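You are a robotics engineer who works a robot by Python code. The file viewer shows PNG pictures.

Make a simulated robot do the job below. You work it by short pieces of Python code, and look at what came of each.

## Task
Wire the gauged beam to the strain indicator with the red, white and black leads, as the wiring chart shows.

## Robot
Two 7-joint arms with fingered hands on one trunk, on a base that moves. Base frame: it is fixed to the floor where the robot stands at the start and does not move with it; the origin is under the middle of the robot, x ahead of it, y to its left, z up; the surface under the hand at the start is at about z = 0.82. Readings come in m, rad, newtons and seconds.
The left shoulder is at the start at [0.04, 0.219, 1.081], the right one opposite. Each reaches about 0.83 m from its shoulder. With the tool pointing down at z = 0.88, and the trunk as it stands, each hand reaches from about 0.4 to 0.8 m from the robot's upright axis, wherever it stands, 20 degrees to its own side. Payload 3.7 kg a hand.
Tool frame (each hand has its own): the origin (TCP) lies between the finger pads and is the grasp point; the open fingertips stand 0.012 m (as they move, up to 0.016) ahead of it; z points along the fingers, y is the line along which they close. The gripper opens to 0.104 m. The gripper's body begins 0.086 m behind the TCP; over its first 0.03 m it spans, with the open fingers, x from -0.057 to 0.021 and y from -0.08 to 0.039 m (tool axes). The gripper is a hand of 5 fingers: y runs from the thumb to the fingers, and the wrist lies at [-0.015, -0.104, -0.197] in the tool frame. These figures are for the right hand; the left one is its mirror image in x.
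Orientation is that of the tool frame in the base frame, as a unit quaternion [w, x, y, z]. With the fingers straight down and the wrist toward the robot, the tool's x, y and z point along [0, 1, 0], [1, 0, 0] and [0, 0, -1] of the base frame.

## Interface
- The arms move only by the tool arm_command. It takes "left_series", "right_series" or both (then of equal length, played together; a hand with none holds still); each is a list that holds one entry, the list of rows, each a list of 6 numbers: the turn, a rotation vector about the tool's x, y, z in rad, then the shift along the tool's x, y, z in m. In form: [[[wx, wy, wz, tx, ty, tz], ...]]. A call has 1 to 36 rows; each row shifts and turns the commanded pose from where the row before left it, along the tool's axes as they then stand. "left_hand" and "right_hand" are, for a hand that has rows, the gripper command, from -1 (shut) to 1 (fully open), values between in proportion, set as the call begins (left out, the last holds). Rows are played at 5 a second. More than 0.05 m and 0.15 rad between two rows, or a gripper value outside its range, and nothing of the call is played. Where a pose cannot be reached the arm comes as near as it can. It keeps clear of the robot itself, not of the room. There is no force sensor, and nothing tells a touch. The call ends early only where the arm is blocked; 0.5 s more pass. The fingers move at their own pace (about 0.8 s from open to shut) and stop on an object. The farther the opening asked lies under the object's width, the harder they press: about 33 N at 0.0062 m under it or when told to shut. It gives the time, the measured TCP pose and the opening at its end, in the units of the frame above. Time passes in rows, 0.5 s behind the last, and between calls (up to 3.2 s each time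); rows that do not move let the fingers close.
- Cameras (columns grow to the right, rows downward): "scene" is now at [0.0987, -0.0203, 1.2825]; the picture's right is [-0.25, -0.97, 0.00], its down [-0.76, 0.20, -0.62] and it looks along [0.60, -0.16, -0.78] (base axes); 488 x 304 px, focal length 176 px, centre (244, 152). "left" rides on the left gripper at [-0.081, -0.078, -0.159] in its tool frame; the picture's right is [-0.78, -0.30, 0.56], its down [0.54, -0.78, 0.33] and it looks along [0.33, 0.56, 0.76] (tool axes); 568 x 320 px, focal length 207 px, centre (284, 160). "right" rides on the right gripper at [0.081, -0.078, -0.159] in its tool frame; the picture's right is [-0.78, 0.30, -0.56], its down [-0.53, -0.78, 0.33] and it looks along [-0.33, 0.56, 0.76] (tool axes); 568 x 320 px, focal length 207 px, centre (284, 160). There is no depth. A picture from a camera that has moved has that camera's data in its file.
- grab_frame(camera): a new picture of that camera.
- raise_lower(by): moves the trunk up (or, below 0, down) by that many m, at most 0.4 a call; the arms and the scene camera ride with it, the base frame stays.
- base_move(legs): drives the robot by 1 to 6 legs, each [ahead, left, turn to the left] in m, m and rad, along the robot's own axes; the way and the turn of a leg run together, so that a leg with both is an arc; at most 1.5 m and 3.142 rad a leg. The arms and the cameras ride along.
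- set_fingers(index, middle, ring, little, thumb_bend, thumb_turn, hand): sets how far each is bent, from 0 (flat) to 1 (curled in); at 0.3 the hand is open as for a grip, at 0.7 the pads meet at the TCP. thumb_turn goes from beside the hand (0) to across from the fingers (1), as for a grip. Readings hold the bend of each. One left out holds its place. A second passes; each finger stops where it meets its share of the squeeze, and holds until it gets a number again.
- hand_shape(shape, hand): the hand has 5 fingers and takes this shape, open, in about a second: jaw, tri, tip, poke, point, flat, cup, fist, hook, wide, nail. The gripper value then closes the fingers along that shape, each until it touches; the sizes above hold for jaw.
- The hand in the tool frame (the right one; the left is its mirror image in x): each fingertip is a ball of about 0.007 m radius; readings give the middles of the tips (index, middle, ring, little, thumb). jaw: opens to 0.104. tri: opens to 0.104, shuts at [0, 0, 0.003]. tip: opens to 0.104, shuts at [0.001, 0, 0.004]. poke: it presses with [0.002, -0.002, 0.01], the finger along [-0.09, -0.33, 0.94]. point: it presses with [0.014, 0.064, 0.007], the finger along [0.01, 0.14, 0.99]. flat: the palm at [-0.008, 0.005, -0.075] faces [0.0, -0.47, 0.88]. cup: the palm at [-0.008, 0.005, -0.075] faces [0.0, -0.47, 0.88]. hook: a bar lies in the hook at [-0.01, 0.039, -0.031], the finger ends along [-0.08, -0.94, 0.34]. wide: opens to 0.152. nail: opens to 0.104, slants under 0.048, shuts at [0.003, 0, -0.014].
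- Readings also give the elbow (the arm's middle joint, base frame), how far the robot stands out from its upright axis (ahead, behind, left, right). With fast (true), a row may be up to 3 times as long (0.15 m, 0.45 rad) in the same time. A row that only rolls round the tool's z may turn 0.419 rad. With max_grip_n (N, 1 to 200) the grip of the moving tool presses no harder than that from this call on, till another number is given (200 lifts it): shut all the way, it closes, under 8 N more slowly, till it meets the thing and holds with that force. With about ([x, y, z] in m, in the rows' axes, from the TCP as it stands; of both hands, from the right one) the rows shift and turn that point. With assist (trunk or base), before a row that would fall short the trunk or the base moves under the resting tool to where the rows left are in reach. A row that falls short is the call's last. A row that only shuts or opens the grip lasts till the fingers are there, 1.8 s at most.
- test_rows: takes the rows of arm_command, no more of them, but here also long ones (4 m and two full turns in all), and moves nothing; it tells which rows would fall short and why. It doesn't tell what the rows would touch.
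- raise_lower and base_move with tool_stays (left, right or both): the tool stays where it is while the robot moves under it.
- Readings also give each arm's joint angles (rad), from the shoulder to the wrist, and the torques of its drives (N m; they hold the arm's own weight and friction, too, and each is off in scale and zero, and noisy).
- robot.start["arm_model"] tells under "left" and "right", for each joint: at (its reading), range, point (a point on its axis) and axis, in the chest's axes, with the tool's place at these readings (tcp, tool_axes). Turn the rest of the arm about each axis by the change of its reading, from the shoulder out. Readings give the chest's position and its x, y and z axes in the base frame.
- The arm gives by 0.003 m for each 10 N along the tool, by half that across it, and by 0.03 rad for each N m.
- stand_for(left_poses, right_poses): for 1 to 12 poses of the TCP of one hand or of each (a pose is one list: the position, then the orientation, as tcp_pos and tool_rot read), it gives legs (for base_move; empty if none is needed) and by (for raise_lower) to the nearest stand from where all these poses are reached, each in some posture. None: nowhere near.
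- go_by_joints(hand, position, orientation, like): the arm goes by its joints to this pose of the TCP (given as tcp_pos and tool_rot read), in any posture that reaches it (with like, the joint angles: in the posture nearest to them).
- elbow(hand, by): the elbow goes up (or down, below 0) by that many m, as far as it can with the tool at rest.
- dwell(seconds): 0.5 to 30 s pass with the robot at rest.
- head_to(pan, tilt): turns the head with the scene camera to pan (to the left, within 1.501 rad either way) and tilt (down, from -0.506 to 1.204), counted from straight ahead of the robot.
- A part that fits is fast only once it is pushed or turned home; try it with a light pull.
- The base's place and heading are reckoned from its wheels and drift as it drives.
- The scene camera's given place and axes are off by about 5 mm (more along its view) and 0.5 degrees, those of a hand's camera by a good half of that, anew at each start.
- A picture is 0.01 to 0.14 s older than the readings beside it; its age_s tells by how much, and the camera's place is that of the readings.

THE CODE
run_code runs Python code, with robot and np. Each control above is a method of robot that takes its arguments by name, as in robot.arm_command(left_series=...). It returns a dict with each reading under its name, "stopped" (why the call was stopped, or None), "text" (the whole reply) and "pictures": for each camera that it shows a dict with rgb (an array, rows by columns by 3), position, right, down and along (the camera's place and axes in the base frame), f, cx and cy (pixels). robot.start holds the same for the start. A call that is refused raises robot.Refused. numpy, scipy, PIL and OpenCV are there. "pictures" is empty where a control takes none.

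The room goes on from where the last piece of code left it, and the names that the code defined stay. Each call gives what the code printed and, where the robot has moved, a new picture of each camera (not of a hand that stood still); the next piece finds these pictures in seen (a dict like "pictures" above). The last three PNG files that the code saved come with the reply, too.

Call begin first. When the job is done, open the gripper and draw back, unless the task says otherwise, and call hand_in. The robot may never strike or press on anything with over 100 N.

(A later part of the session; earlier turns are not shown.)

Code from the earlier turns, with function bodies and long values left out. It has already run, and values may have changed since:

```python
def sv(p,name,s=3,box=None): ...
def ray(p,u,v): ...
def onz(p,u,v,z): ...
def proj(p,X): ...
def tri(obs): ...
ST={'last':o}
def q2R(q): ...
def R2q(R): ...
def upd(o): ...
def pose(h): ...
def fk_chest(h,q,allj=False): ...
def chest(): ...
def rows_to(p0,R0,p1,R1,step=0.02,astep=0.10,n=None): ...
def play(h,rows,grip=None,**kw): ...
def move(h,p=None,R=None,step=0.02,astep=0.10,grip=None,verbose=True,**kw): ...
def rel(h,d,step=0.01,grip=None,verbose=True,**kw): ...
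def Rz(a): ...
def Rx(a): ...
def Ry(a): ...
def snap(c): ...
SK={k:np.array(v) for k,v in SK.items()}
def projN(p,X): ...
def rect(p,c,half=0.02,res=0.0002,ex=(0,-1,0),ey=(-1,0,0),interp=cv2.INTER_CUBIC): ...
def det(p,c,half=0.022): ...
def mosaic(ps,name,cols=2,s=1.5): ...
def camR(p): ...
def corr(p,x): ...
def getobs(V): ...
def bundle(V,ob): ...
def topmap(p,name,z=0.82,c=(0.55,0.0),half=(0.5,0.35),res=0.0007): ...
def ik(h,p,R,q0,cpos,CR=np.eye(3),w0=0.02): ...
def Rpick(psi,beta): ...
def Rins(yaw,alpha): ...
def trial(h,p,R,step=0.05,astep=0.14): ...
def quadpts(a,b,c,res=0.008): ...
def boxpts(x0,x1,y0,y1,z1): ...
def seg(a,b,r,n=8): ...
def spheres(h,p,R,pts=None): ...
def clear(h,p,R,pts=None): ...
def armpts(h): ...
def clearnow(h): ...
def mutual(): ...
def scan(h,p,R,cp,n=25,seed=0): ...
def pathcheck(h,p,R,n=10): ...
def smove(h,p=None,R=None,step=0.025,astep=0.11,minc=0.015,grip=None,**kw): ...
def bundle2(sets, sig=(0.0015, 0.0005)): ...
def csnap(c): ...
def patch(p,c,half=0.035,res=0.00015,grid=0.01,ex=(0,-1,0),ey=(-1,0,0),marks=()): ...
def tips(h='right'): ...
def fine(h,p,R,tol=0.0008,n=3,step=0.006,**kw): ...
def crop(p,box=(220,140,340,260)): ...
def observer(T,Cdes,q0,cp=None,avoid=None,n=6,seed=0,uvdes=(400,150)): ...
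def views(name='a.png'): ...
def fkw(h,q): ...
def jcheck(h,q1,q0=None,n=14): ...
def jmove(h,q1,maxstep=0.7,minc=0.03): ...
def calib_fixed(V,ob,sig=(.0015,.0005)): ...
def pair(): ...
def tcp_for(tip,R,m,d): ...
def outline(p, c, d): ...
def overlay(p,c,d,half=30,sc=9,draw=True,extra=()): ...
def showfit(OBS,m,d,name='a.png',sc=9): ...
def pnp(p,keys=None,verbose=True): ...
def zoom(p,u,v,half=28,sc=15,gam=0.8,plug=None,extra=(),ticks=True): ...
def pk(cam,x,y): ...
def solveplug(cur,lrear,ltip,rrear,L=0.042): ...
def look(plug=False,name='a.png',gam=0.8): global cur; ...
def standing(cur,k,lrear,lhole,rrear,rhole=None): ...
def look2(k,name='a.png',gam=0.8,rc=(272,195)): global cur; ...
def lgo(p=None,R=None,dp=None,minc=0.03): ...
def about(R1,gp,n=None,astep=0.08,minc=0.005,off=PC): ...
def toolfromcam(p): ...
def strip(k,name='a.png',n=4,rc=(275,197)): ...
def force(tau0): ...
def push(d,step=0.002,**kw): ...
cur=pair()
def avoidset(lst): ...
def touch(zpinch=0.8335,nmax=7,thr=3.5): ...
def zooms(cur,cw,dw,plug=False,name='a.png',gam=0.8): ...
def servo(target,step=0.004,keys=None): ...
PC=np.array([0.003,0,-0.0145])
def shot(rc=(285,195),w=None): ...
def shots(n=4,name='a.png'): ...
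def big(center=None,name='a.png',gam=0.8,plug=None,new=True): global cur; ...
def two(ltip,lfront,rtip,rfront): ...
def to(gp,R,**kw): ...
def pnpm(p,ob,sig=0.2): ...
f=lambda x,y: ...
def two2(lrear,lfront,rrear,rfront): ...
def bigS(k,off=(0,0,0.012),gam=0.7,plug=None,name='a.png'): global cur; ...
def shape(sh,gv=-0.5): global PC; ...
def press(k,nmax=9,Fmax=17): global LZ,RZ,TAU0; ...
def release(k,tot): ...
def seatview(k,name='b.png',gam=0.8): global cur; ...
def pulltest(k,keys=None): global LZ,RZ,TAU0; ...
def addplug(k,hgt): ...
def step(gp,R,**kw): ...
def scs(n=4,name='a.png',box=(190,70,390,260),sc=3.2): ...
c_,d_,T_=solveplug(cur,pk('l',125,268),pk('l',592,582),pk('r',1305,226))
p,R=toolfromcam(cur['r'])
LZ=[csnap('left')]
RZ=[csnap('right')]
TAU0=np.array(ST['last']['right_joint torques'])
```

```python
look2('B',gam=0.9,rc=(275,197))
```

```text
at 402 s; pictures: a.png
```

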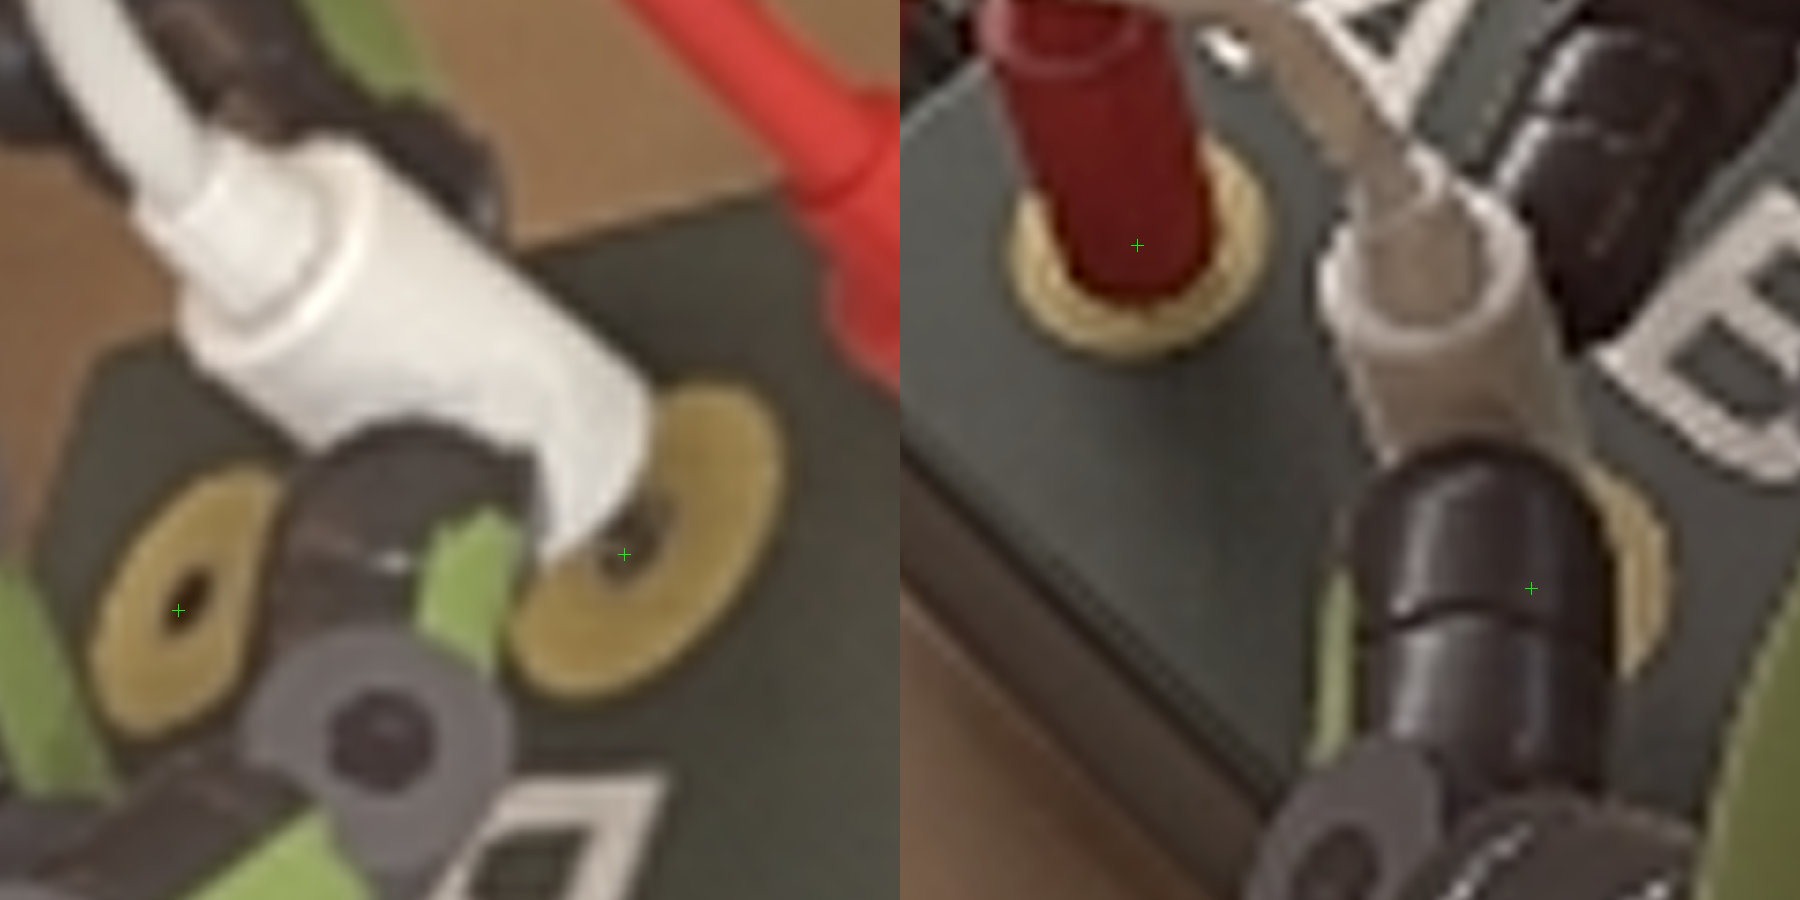

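```python
cur['l']=pnpm(cur['l'],[('B',pk('l',640,540)),('C',pk('l',186,602))])
cur['r']=pnpm(cur['r'],[('A',pk('r',1140,240)),('B',pk('r',1535,582))])
Pr,d=standing(cur,'B',pk('l',277,256),proj(cur['l'],SK['B']),pk('r',1424,270))
big(SK['B']+[0,0,0.02],gam=0.9,plug=(Pr+0.014*d,d),new=False)
p,R=toolfromcam(cur['r']);print('pinch',p+R@np.mean([ST['last']['right_fingertips'][i] for i in (0,4)],0)-SK['B'], 'centre',Pr+0.014*d-SK['B'])
```

```text
pnpm [-0.1 -0.3  0.3 -0.4  0.3  0.9] [-0.14  0.1   0.15 -0.11]
pnpm [-0.3 -0.1  0.1 -0.2  0.3  0. ] [ 0.03  0.   -0.04  0.01]
rear [0.5031 0.0133 0.9071] [array([ 0.1, -0.2]), array([ 0.2, -0.1])] len above panel 0.0372062688547673 dir [ 0.0358 -0.1123 -0.993 ] tilt 6.767485437334384
pinch [ 0.0002 -0.0004  0.0233] centre [-0.0008  0.0026  0.023 ]
at 402 s; pictures: a.png
```

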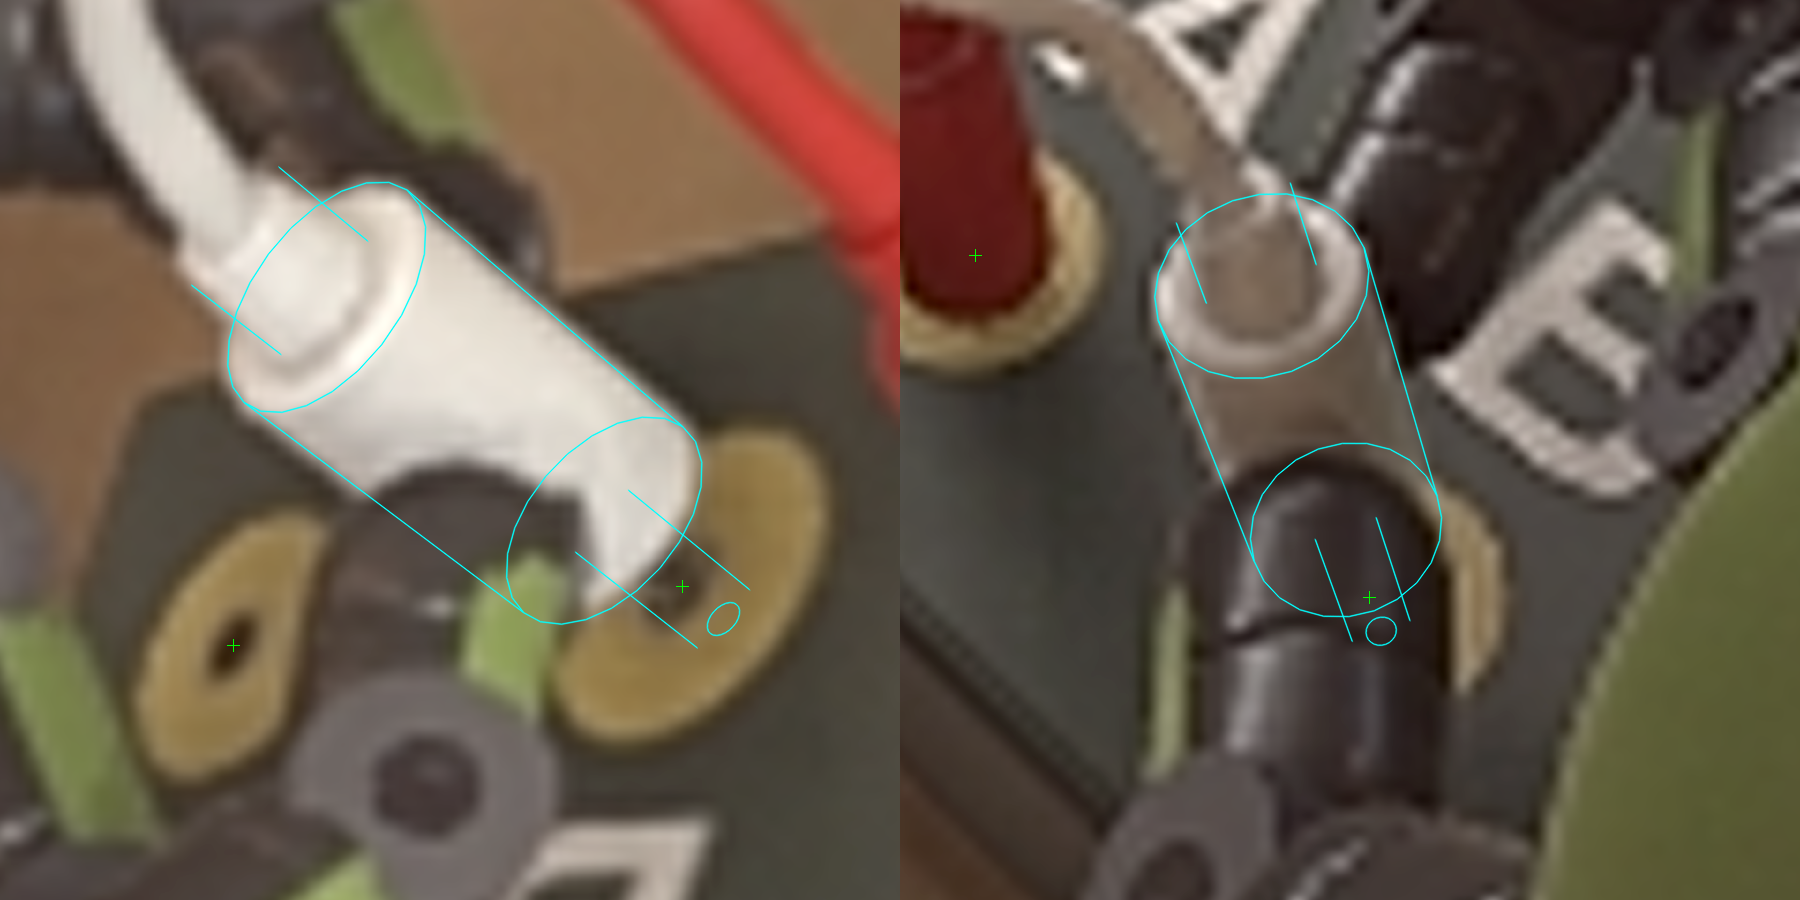

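```python
push([0.0007,-0.0024,0.0])
for i in range(2):
    push([0,0,-0.0015])
    if force(TAU0)[2]<-5: break
strip('B',rc=(280,197))
```

```text
right at [0.5048 0.0139 0.8823] moved mm [-1.6 -1.1  1.1] w 0.0051
   t 402.7 F [ 0.6 -0.7 -2.5] [0.0038, 0.0078, -0.0132] [0.0024, -0.0146, -0.0151]
right at [0.5073 0.0141 0.8801] moved mm [ 2.5  0.2 -2.2] w 0.0051
   t 403.4 F [ 1.4  0.3 -2.8] [0.0038, 0.0078, -0.0132] [0.0024, -0.0146, -0.0151]
right at [0.506 0.012 0.878] moved mm [-1.3 -2.1 -2.1] w 0.0051
   t 403.9 F [ 1.7  0.7 -4.3] [0.0038, 0.0078, -0.0132] [0.0024, -0.0146, -0.0151]
at 404 s; pictures: scene, right, a.png
```

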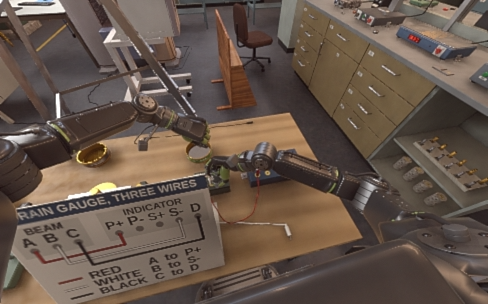

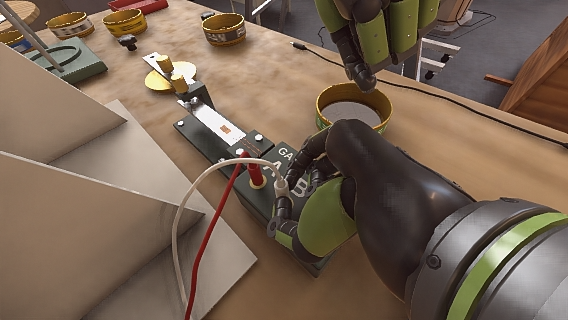

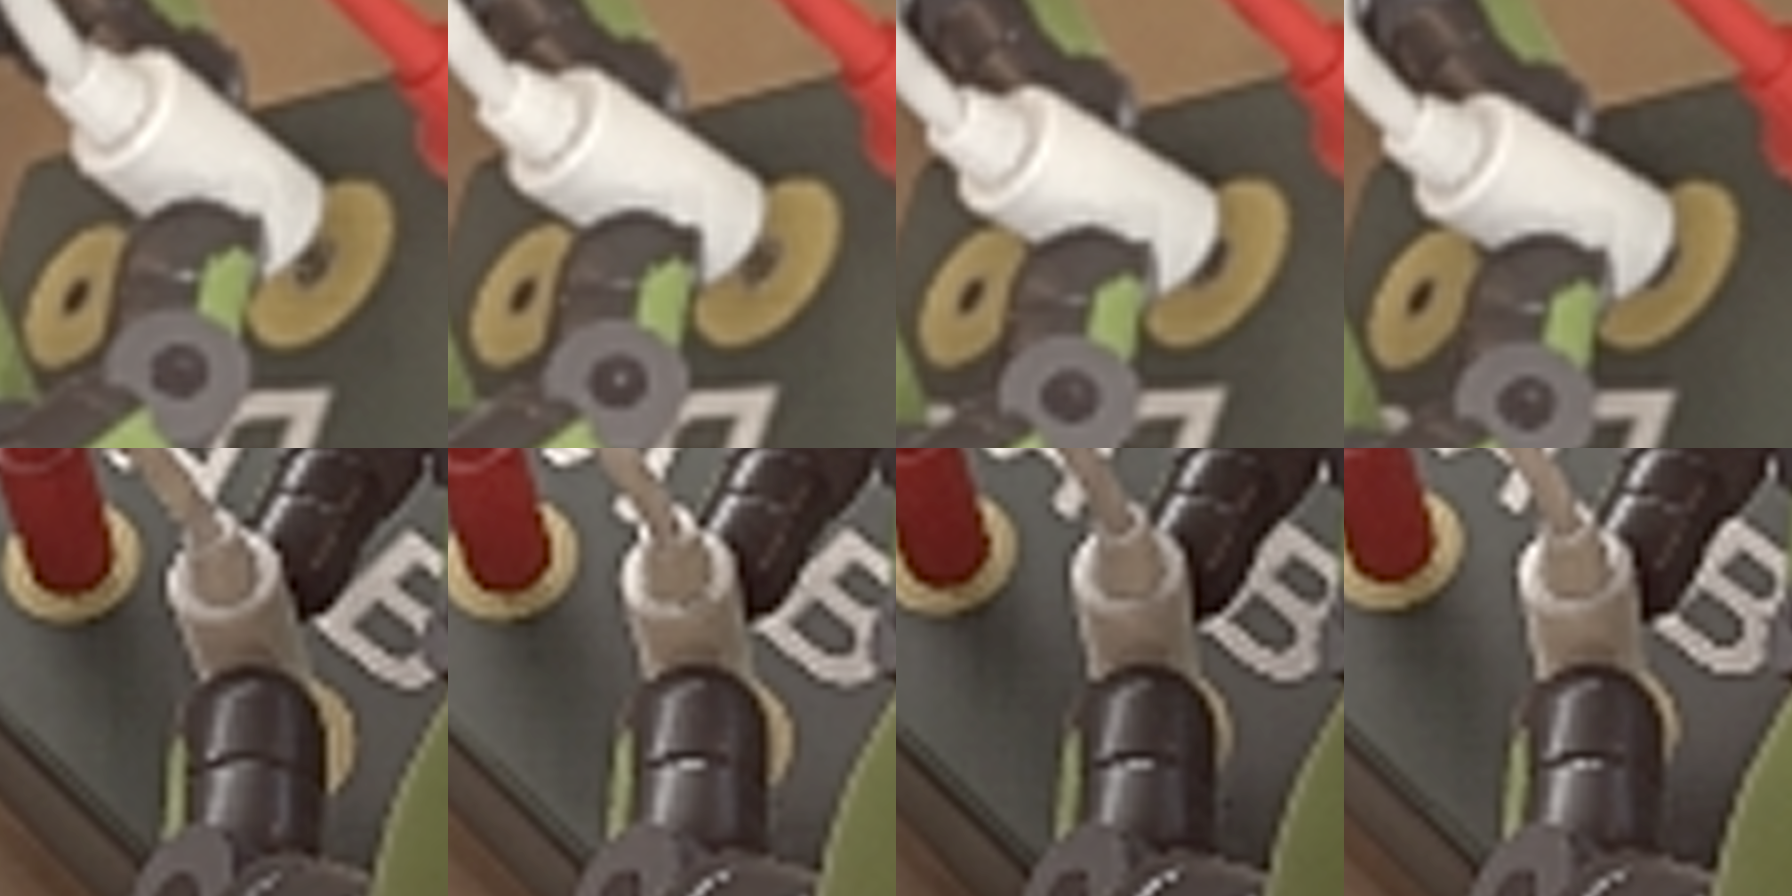

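```python
push([0,0,-0.001])
rel('right',[0,0,0.002],verbose=False)
o=play('right',[[0]*6]*6,grip=-0.45);LZ.append(csnap('left'));RZ.append(csnap('right'))
p,R=pose('right');h=-np.array([R[0,0],R[1,0],0]);h/=np.linalg.norm(h)
rel('right',h*0.014+[0,0,0.006],step=0.005);LZ.append(csnap('left'));RZ.append(csnap('right'))
rel('right',h*0.012+[0,0,0.02],step=0.008);LZ.append(csnap('left'));RZ.append(csnap('right'))
strip('B',rc=(265,197))
```

```text
right at [0.5059 0.0123 0.8778] moved mm [-0.1  0.3 -0.2] w 0.0051
   t 404.2 F [ 2.1  1.9 -5.7] [0.0038, 0.0078, -0.0132] [0.0038, -0.0139, -0.0153]
right at [0.5128 0.0021 0.8833] moved mm [  5.  -13.3   6.6] w 0.0293
right at [ 0.5188 -0.0088  0.9023] moved mm [  6.  -10.9  19. ] w 0.0293
at 409 s; pictures: scene, right, a.png
```

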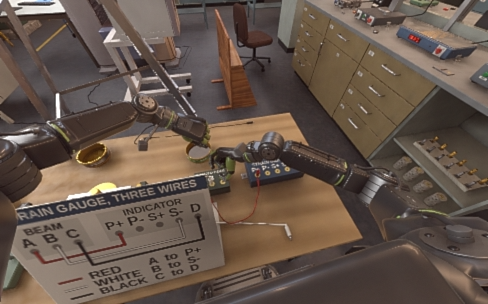

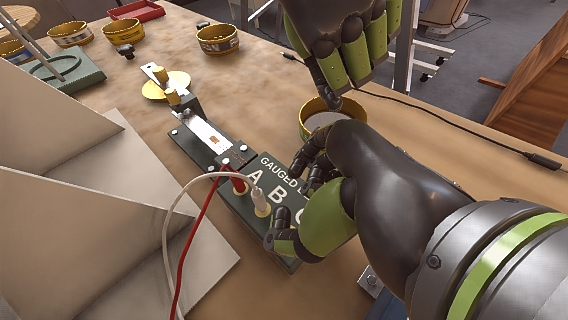

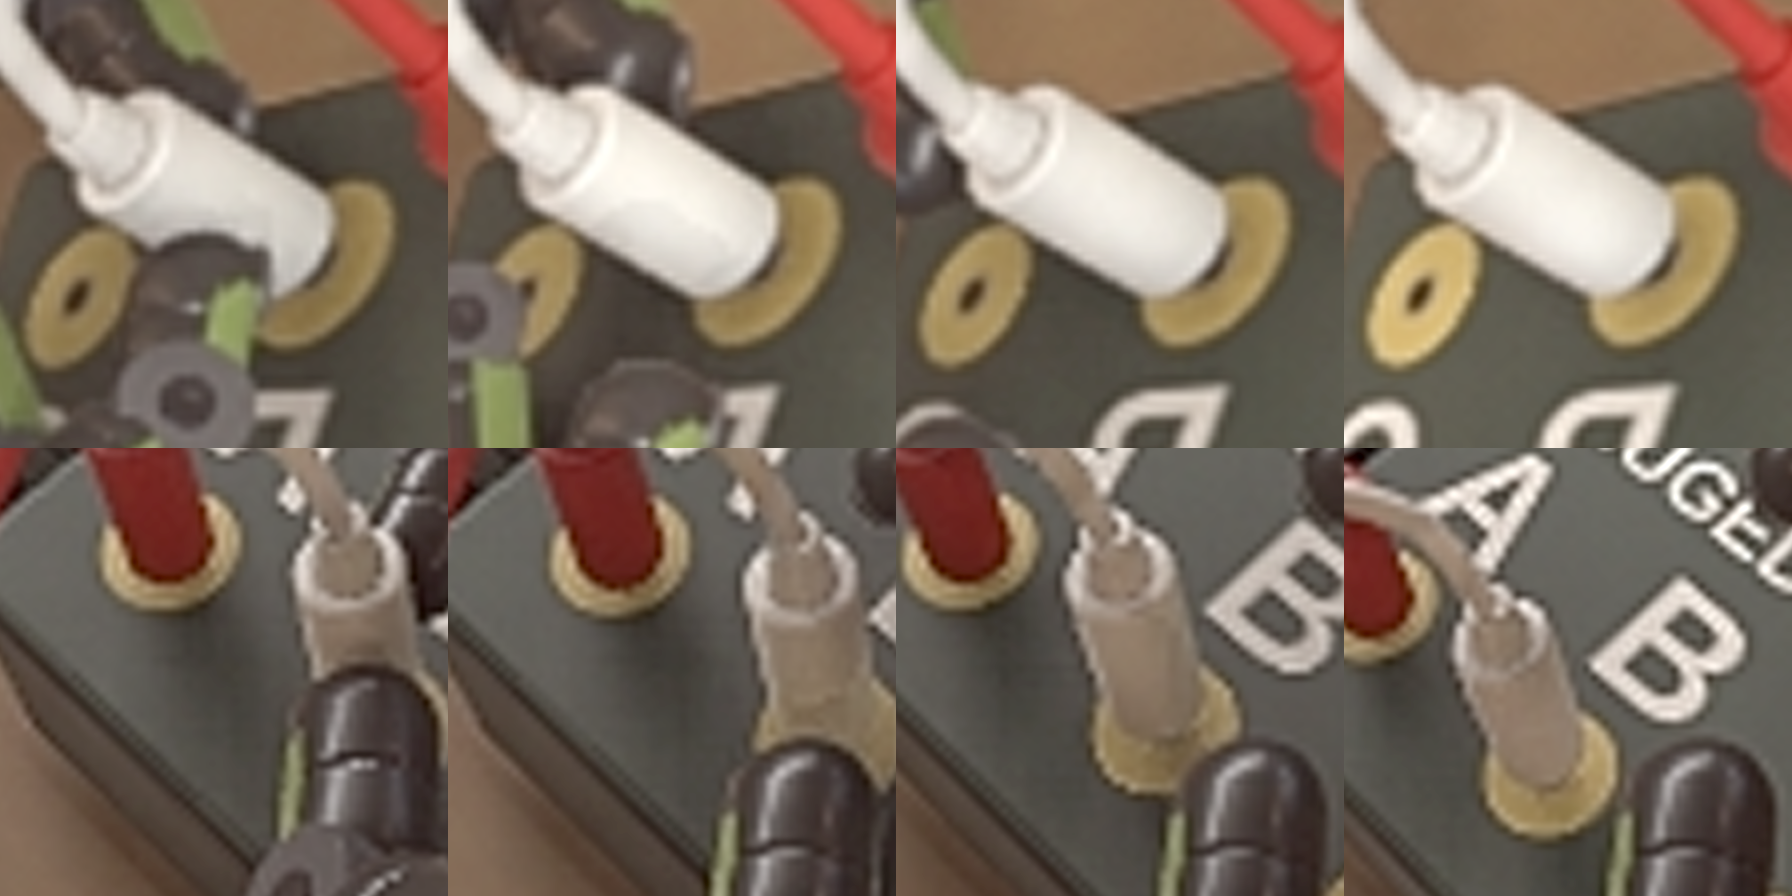

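```python
Rq=Rins(60,0)
ok=to(SK['B']+[0.015,-0.035,0.11],Rins(40,20))
shape('tip',-0.5)
ok=to(SK['B']-Rq[:,0]*0.03+[0,0,0.075],Rq)
if ok: ok=to(SK['B']-Rq[:,0]*0.02+[0,0,0.052],Rq,step=0.012,minc=0.008)
bigS('B',gam=0.9)
print(clear('right',SK['B']+[0,0,0.021]-Rq@PC,Rq))
```

```text
right at [ 0.5168 -0.0235  0.9675] err mm [-1.2  0.7  2. ] ang 0.0082 w 0.0293 q [0.895, 0.653, -0.988, 2.004, 1.14, -1.164, 0.534]
right at [ 0.5311 -0.0071  0.9485] err mm [ 0.3 -1.  -0.1] ang 0.0065 w 0.026 q [1.002, 0.543, -1.134, 1.946, 1.026, -1.206, 0.201]
   near: {'chart': (0.031, 0)}
right at [ 0.521  -0.0011  0.9234] err mm [-1.2 -0.  -2.2] ang 0.0063 w 0.026 q [0.953, 0.534, -1.164, 1.95, 0.969, -1.173, 0.208]
   near: {'chart': (0.021, 0), 'plugA': (0.046, 7)}
{'chart': (0.012, 0), 'beam': (0.048, 7), 'ind': (0.109, 8), 'sieve': (0.108, 6), 'stuff': (0.262, 7), 'plugA': (0.014, 7), 'plugP+': (0.107, 4), 'table': (0.098, 7)}
at 415 s; pictures: scene, right, a.png
```

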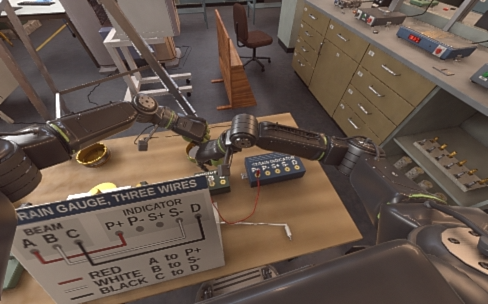

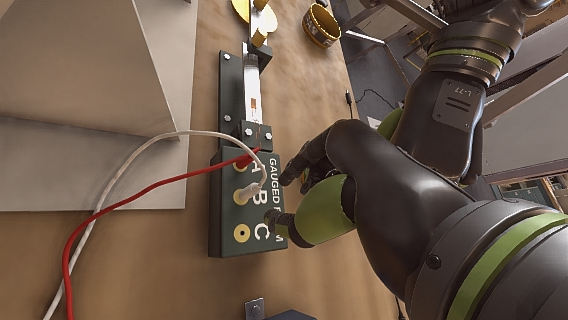

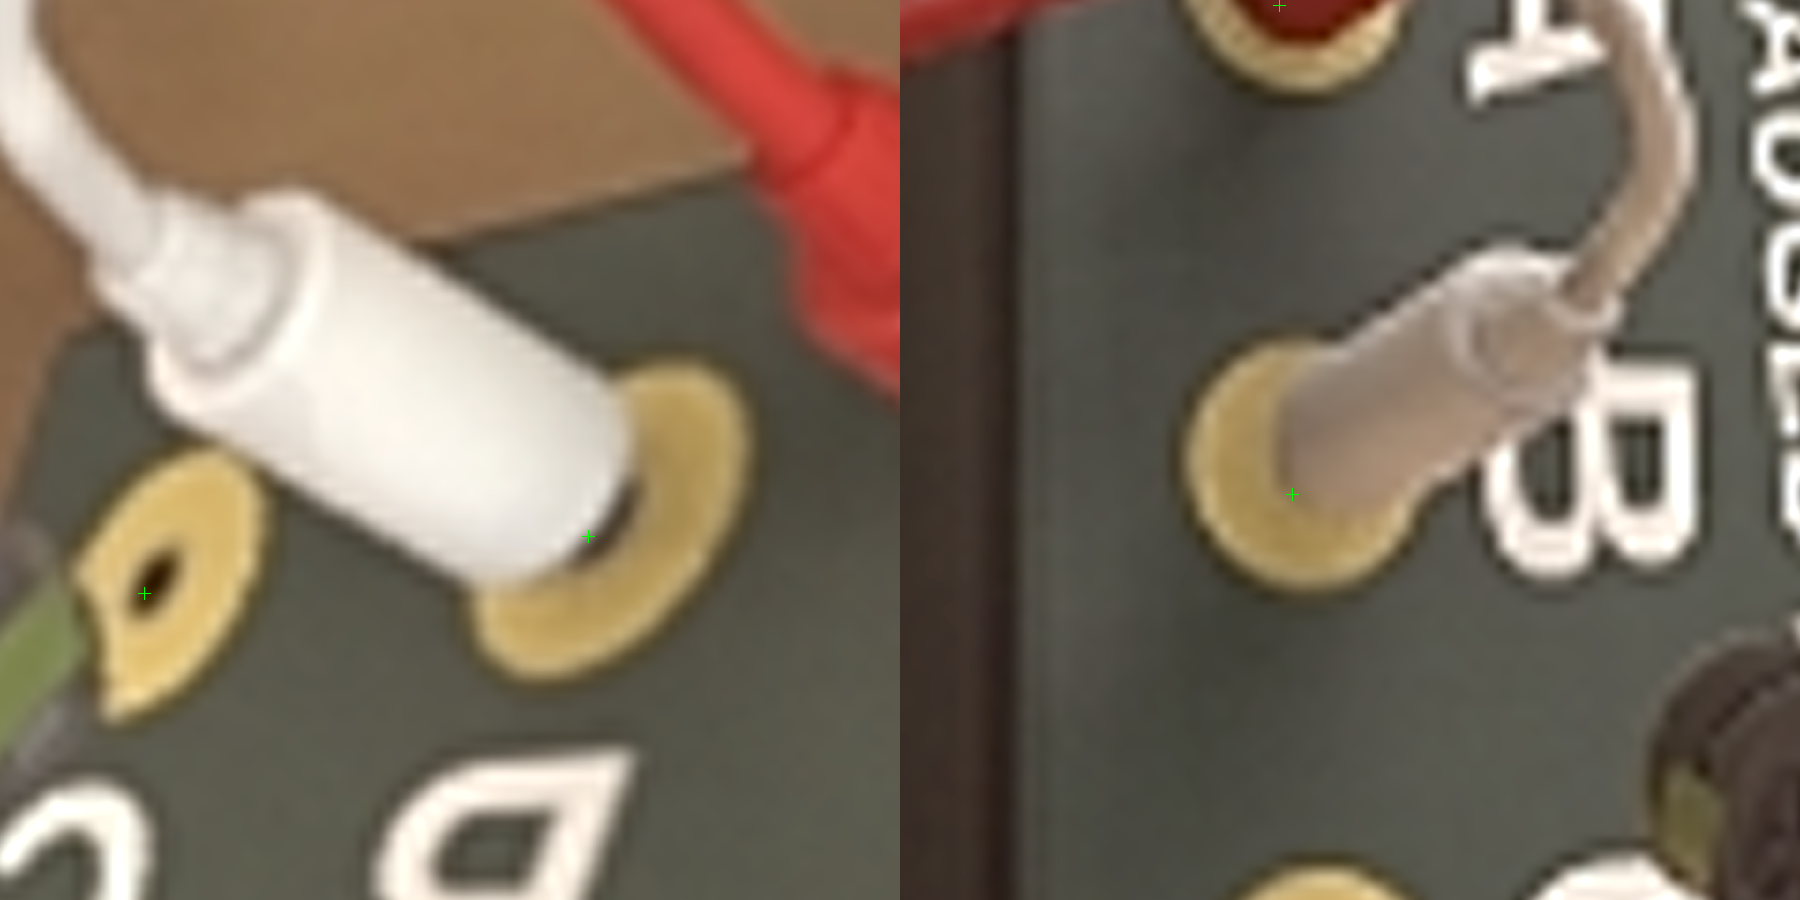

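```python
for yaw in (68,74,80,90):
    R=Rins(yaw,0)
    print(yaw,[{k:v for k,v in clear('right',SK['B']+[0,0,h]-R@PC,R).items() if k in('chart','plugA')} for h in (0.041,0.03,0.021)])
cur['l']=pnpm(cur['l'],[('B',pk('l',606,522)),('C',pk('l',154,586))])
cur['r']=pnp(cur['r'])
Pr,d=standing(cur,'B',pk('l',240,303),proj(cur['l'],SK['B']),pk('r',1527,330))
Rq=Rins(74,0)
ok=to(SK['B']-Rq[:,0]*0.012+[0,0,0.05],Rq,step=0.012,minc=0.008)
```

```text
68 [{'chart': (0.028, 0), 'plugA': (0.026, 7)}, {'chart': (0.027, 0), 'plugA': (0.017, 7)}, {'chart': (0.027, 0), 'plugA': (0.011, 7)}]
74 [{'chart': (0.038, 0), 'plugA': (0.024, 7)}, {'chart': (0.038, 0), 'plugA': (0.015, 7)}, {'chart': (0.038, 0), 'plugA': (0.009, 7)}]
80 [{'chart': (0.048, 0), 'plugA': (0.023, 7)}, {'chart': (0.048, 0), 'plugA': (0.014, 7)}, {'chart': (0.049, 0), 'plugA': (0.007, 7)}]
90 [{'chart': (0.065, 0), 'plugA': (0.021, 7)}, {'chart': (0.066, 0), 'plugA': (0.011, 7)}, {'chart': (0.067, 0), 'plugA': (0.004, 7)}]
pnpm [ 0.1 -0.5  0.3 -0.4  0.3  0.8] [-0.12  0.15  0.12 -0.16]
pnp ['C'] [-2.9 -1.6 -0.  -0.8  1.4 -0.7]
rear [0.5052 0.0114 0.9045] [array([-0.1,  0. ]), array([-0., -0.])] len above panel 0.034428547368897555 dir [-0.0231 -0.0652 -0.9976] tilt 3.966711177050977
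right at [0.5179 0.0051 0.9247] err mm [ 1.5 -0.6  1.1] ang 0.0081 w 0.026 q [0.986, 0.524, -1.173, 1.873, 1.171, -1.133, -0.098]
   near: {'chart': (0.042, 0), 'plugA': (0.039, 7)}
at 417 s; pictures: scene, right
```

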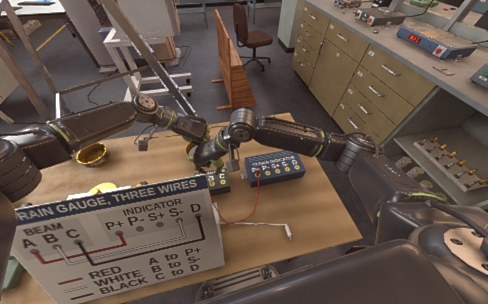

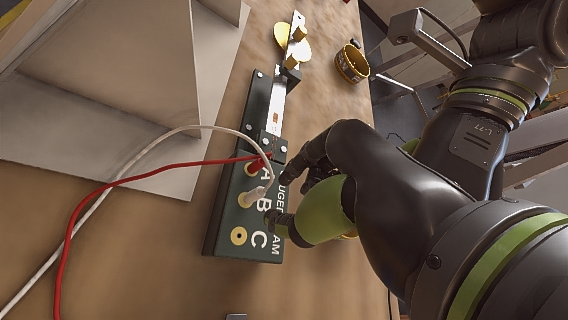

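```python
r_=servo(SK['B']+[0.0005,0.0012,0.042],keys=['C'])
bigS('B',off=(0,0,0.03),gam=0.8)
```

```text
pnp ['C'] [-1.  -1.4  0.4 -0.8  0.5 -0.3]
pinch by camera [0.5037 0.0114 0.9126] err [-1.2  1.1  0.5] reading [0.5043 0.0111 0.9137]
at 418 s; pictures: scene, right, a.png
```

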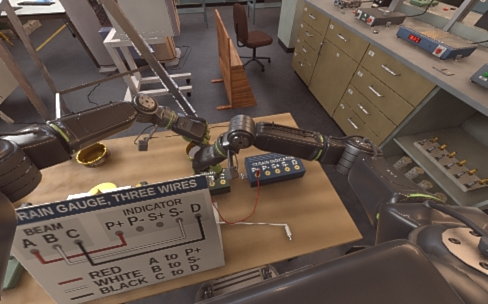

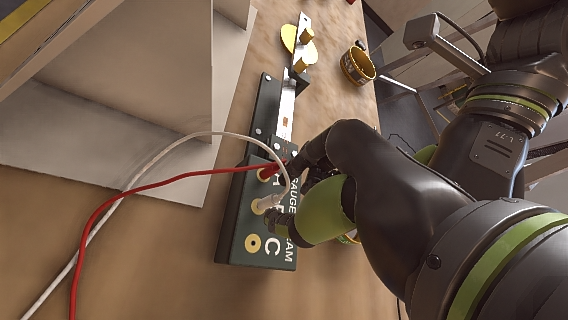

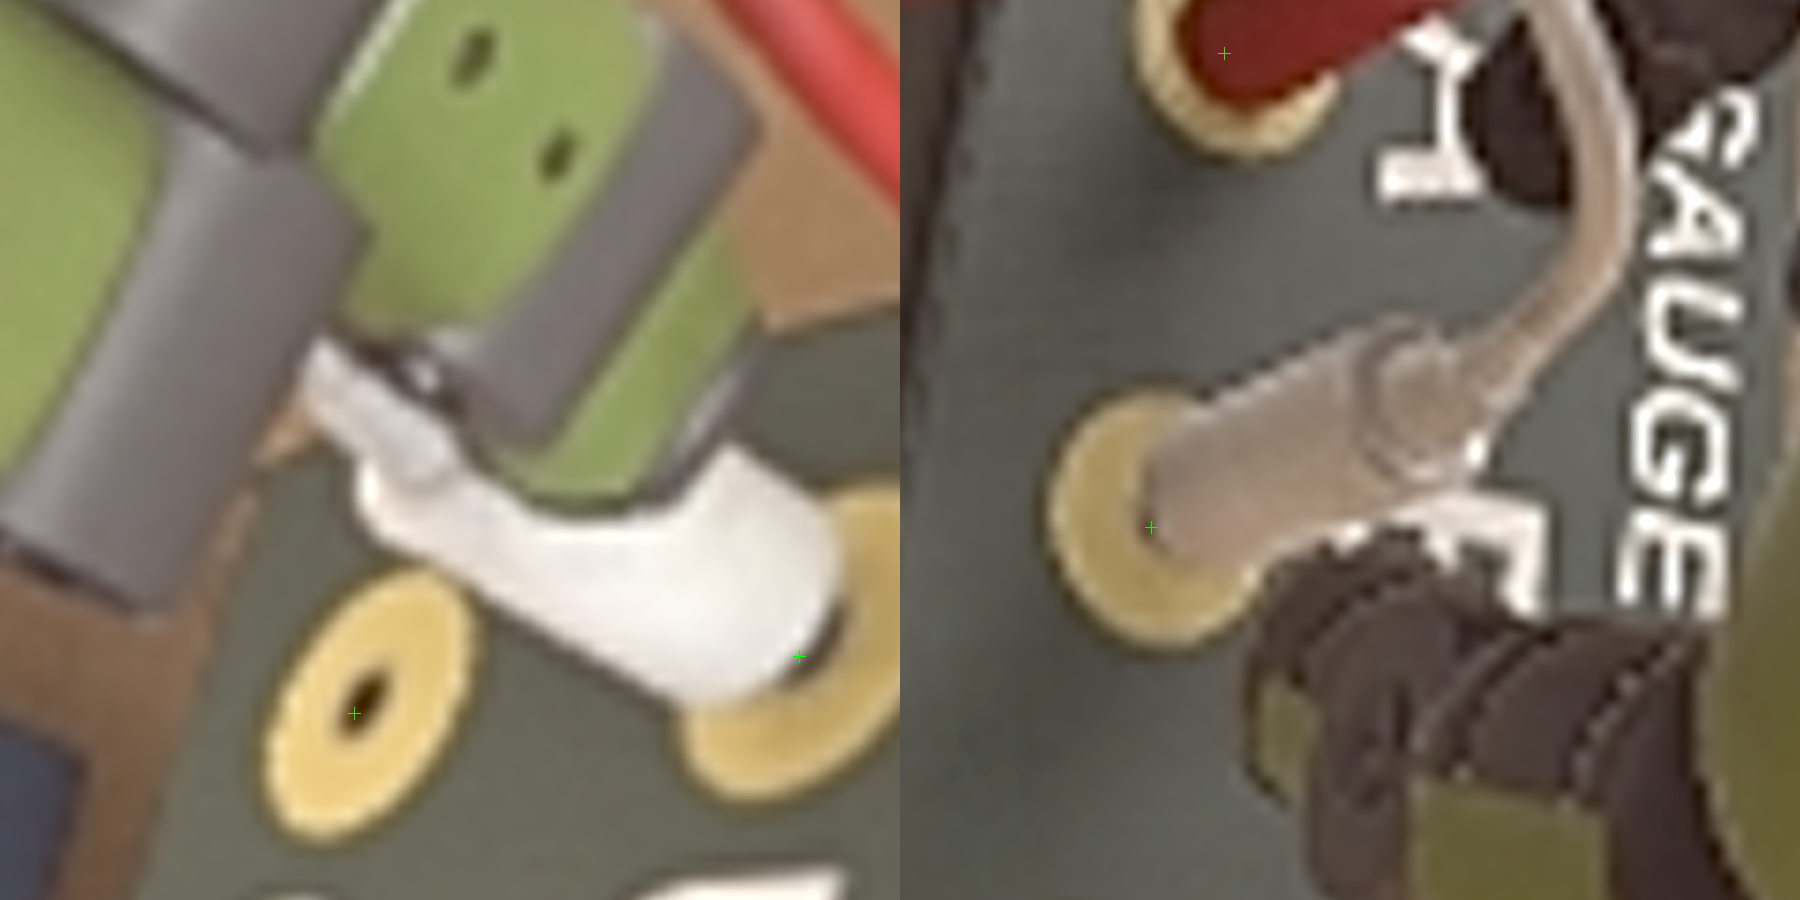

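```python
rel('right',[0.001,-0.0005,0],verbose=False)
tot=press('B');strip('B',name='b.png',n=4,rc=(272,200))
release('B',tot)
seatview('B',name='a.png')
```

```text
[0.0018, -0.0003, 0.0029] [-0.0047, -0.0035, 0.0021]
   t 423.9 F [-0.4 -0.9 -2.2] [0.0076, -0.0021, 0.0028] [-0.0021, 0.0031, 0.0013]
pnp: no sockets
pnp ['C'] [-1.7 -1.2  0.1 -0.6  0.8 -0.4]
at 428 s; pictures: scene, right, b.png, a.png
```

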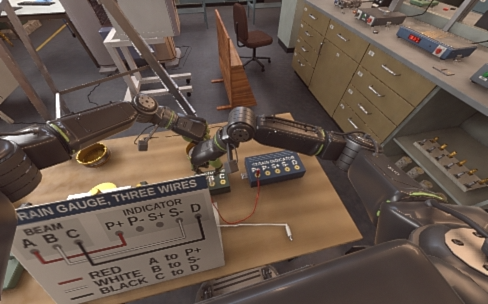

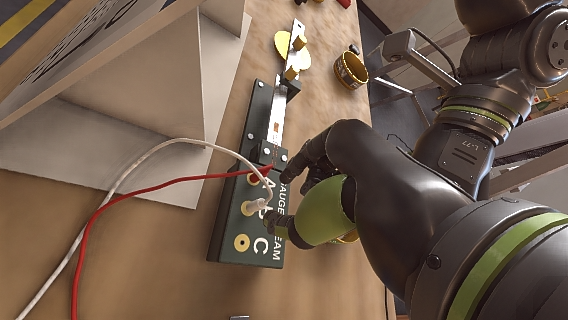

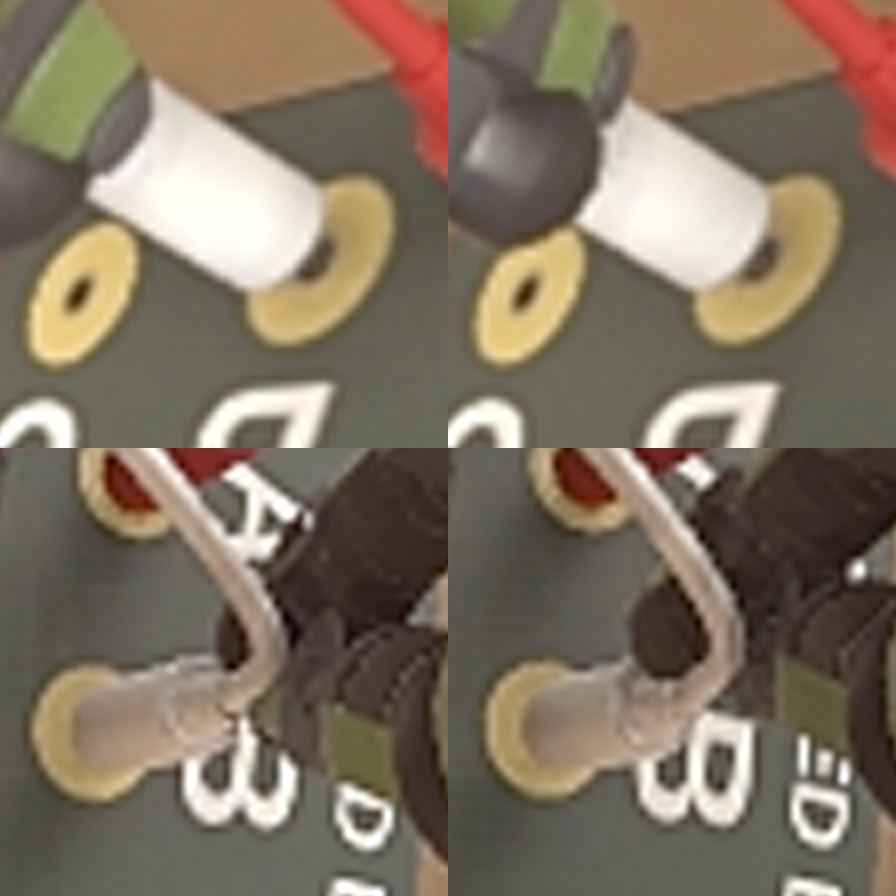

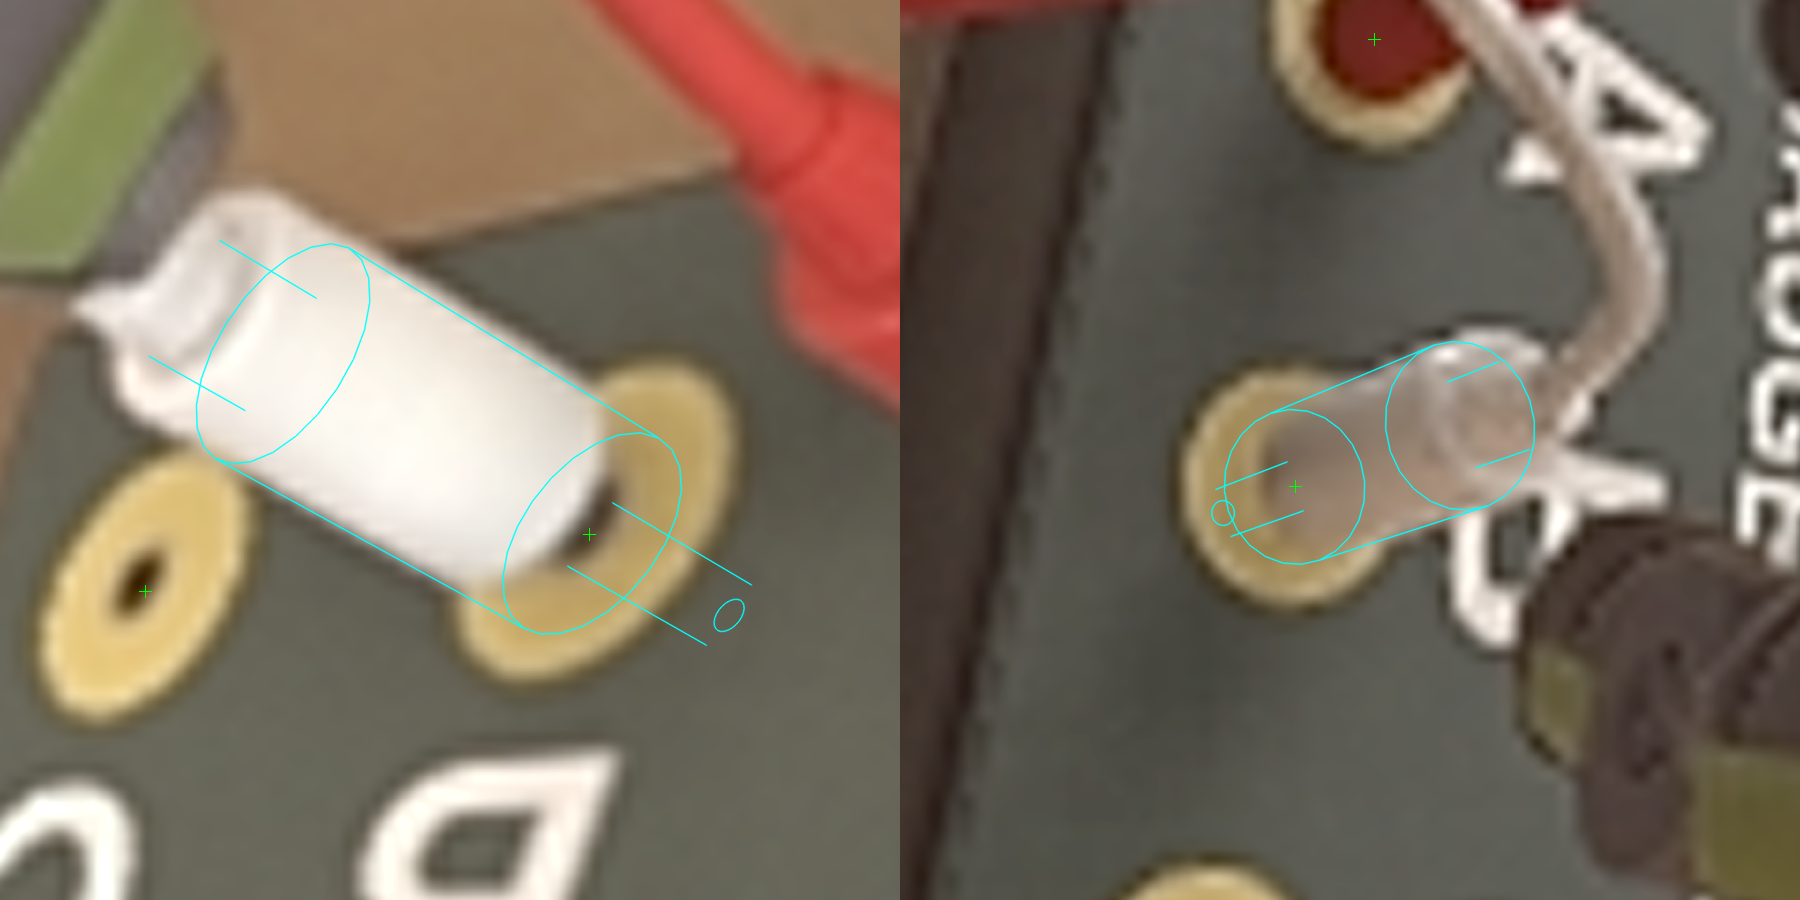

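```python
cur['l']=pnpm(cur['l'],[('B',pk('l',592,521)),('C',pk('l',140,584))])
cur['r']=pnpm(cur['r'],[('A',pk('r',1383,30)),('B',pk('r',1295,486)),('C',proj(cur['r'],SK['C']))])
Pr,d=standing(cur,'B',pk('l',200,303),proj(cur['l'],SK['B']),pk('r',1498,405))
print(Pr-SK['B'],ST['last']['right_fingertips'])
big(SK['B']+[0,0,0.02],gam=0.9,plug=(Pr+0.014*d,d),new=False)
```

```text
pnpm [0.  0.4 0.6 0.3 0.3 0.8] [-0.17  0.12  0.21 -0.13]
pnpm [-0.3 -0.7 -1.2 -0.3  0.4  1.2] [-0.36  0.31  0.21 -0.2   0.11 -0.06]
rear [0.5042 0.009  0.9041] [array([ 0.4, -0.4]), array([0.3, 0.3])] len above panel 0.033961280099630016 dir [ 0.0047  0.005  -1.    ] tilt 0.3934588696099143
[-0.0002 -0.0002  0.034 ] [[-0.0005, 0.0216, 0.004], [-0.0089, -0.0041, -0.046], [-0.0247, -0.0073, -0.0548], [-0.0359, -0.0075, -0.0623], [-0.0012, -0.0227, 0.0031]]
at 428 s; pictures: a.png
```

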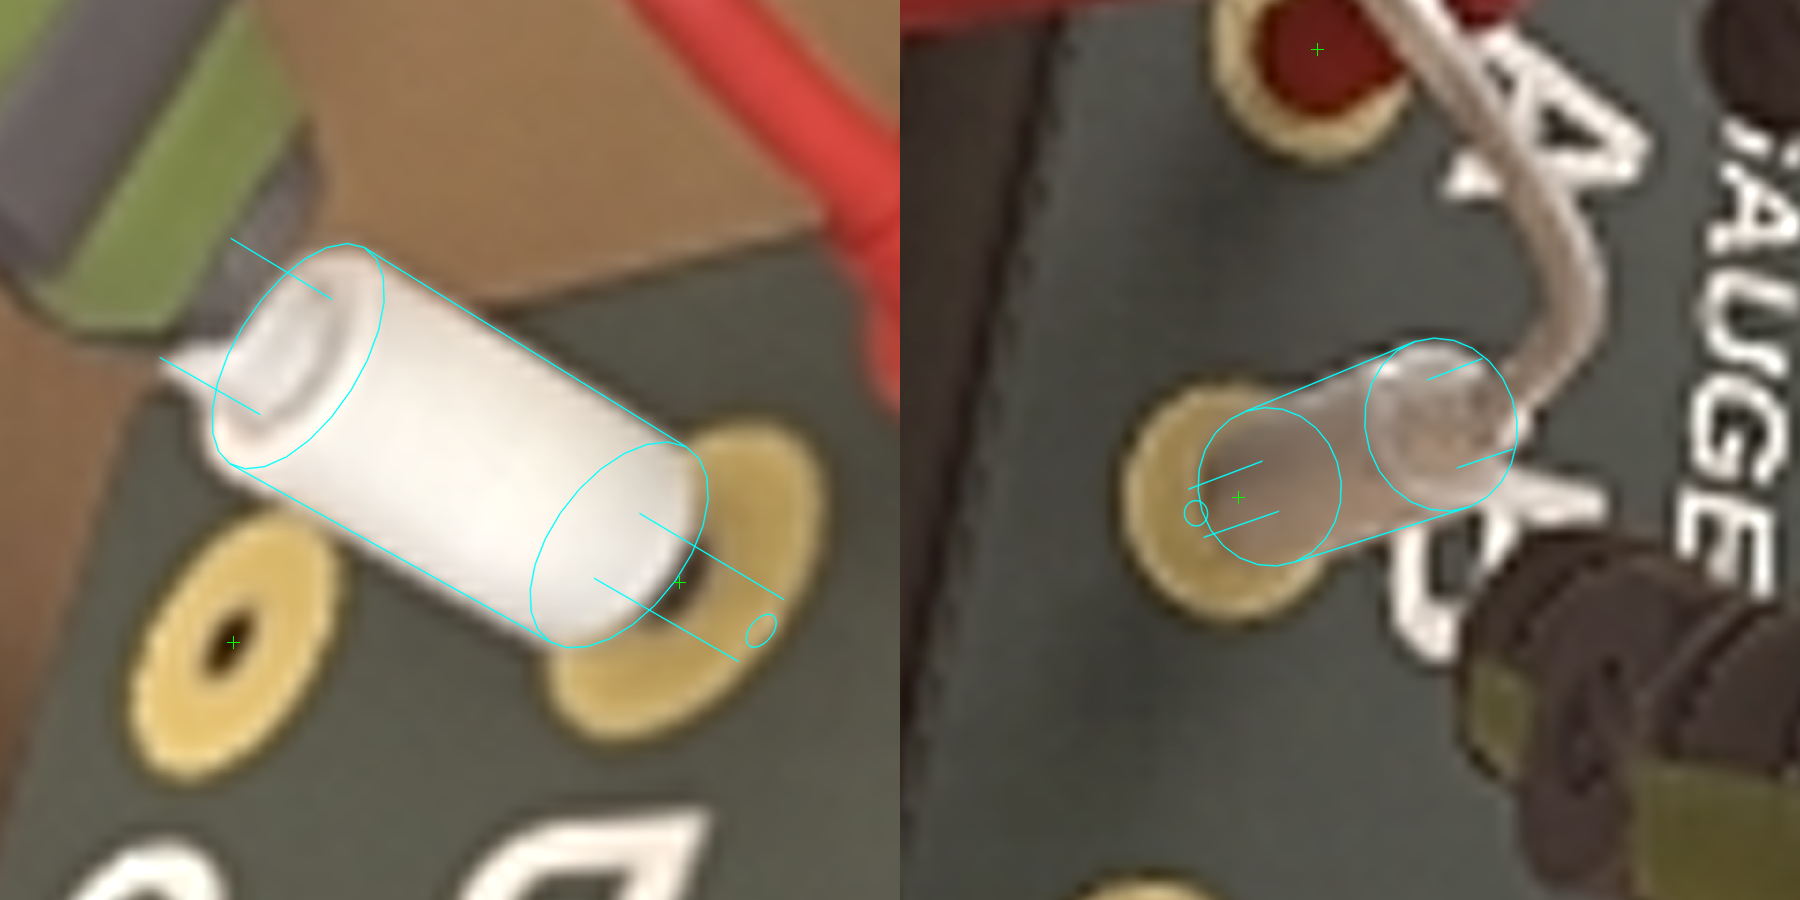

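```python
def ftip(r_):
    p,R=toolfromcam(r_);f=np.array(ST['last']['right_fingertips']);return p+R@f[0],p+R@f[4]
a,b=ftip(cur['r']);mid=(a+b)/2;print('mid-SK',mid-SK['B'])
rel('right',SK['B']+[0,0,0.0405]-mid,step=0.005)
o=play('right',[[0]*6]*8,grip=-0.84,max_grip_n=15);print(o['right_grip_width'],o['right_fingertips'][0],o['right_fingertips'][4])
bigS('B',off=(0,0,0.025),gam=0.7)
r_=pnp(cur['r'],['C']);a,b=ftip(r_);print(a-SK['B'],b-SK['B'])
```

```text
mid-SK [0.0034 0.0007 0.0629]
right at [0.5039 0.0106 0.9147] moved mm [ -4.7  -0.5 -23.3] w 0.0311
0.0056 [0.0011, 0.0083, 0.0039] [-0.0015, -0.009, 0.0024]
pnp ['C'] [ 0.  -1.7  0.7 -1.  -0.1 -0.1]
[0.0006 0.0096 0.0414] [-0.0017 -0.0077  0.0429]
at 432 s; pictures: scene, right, a.png
```

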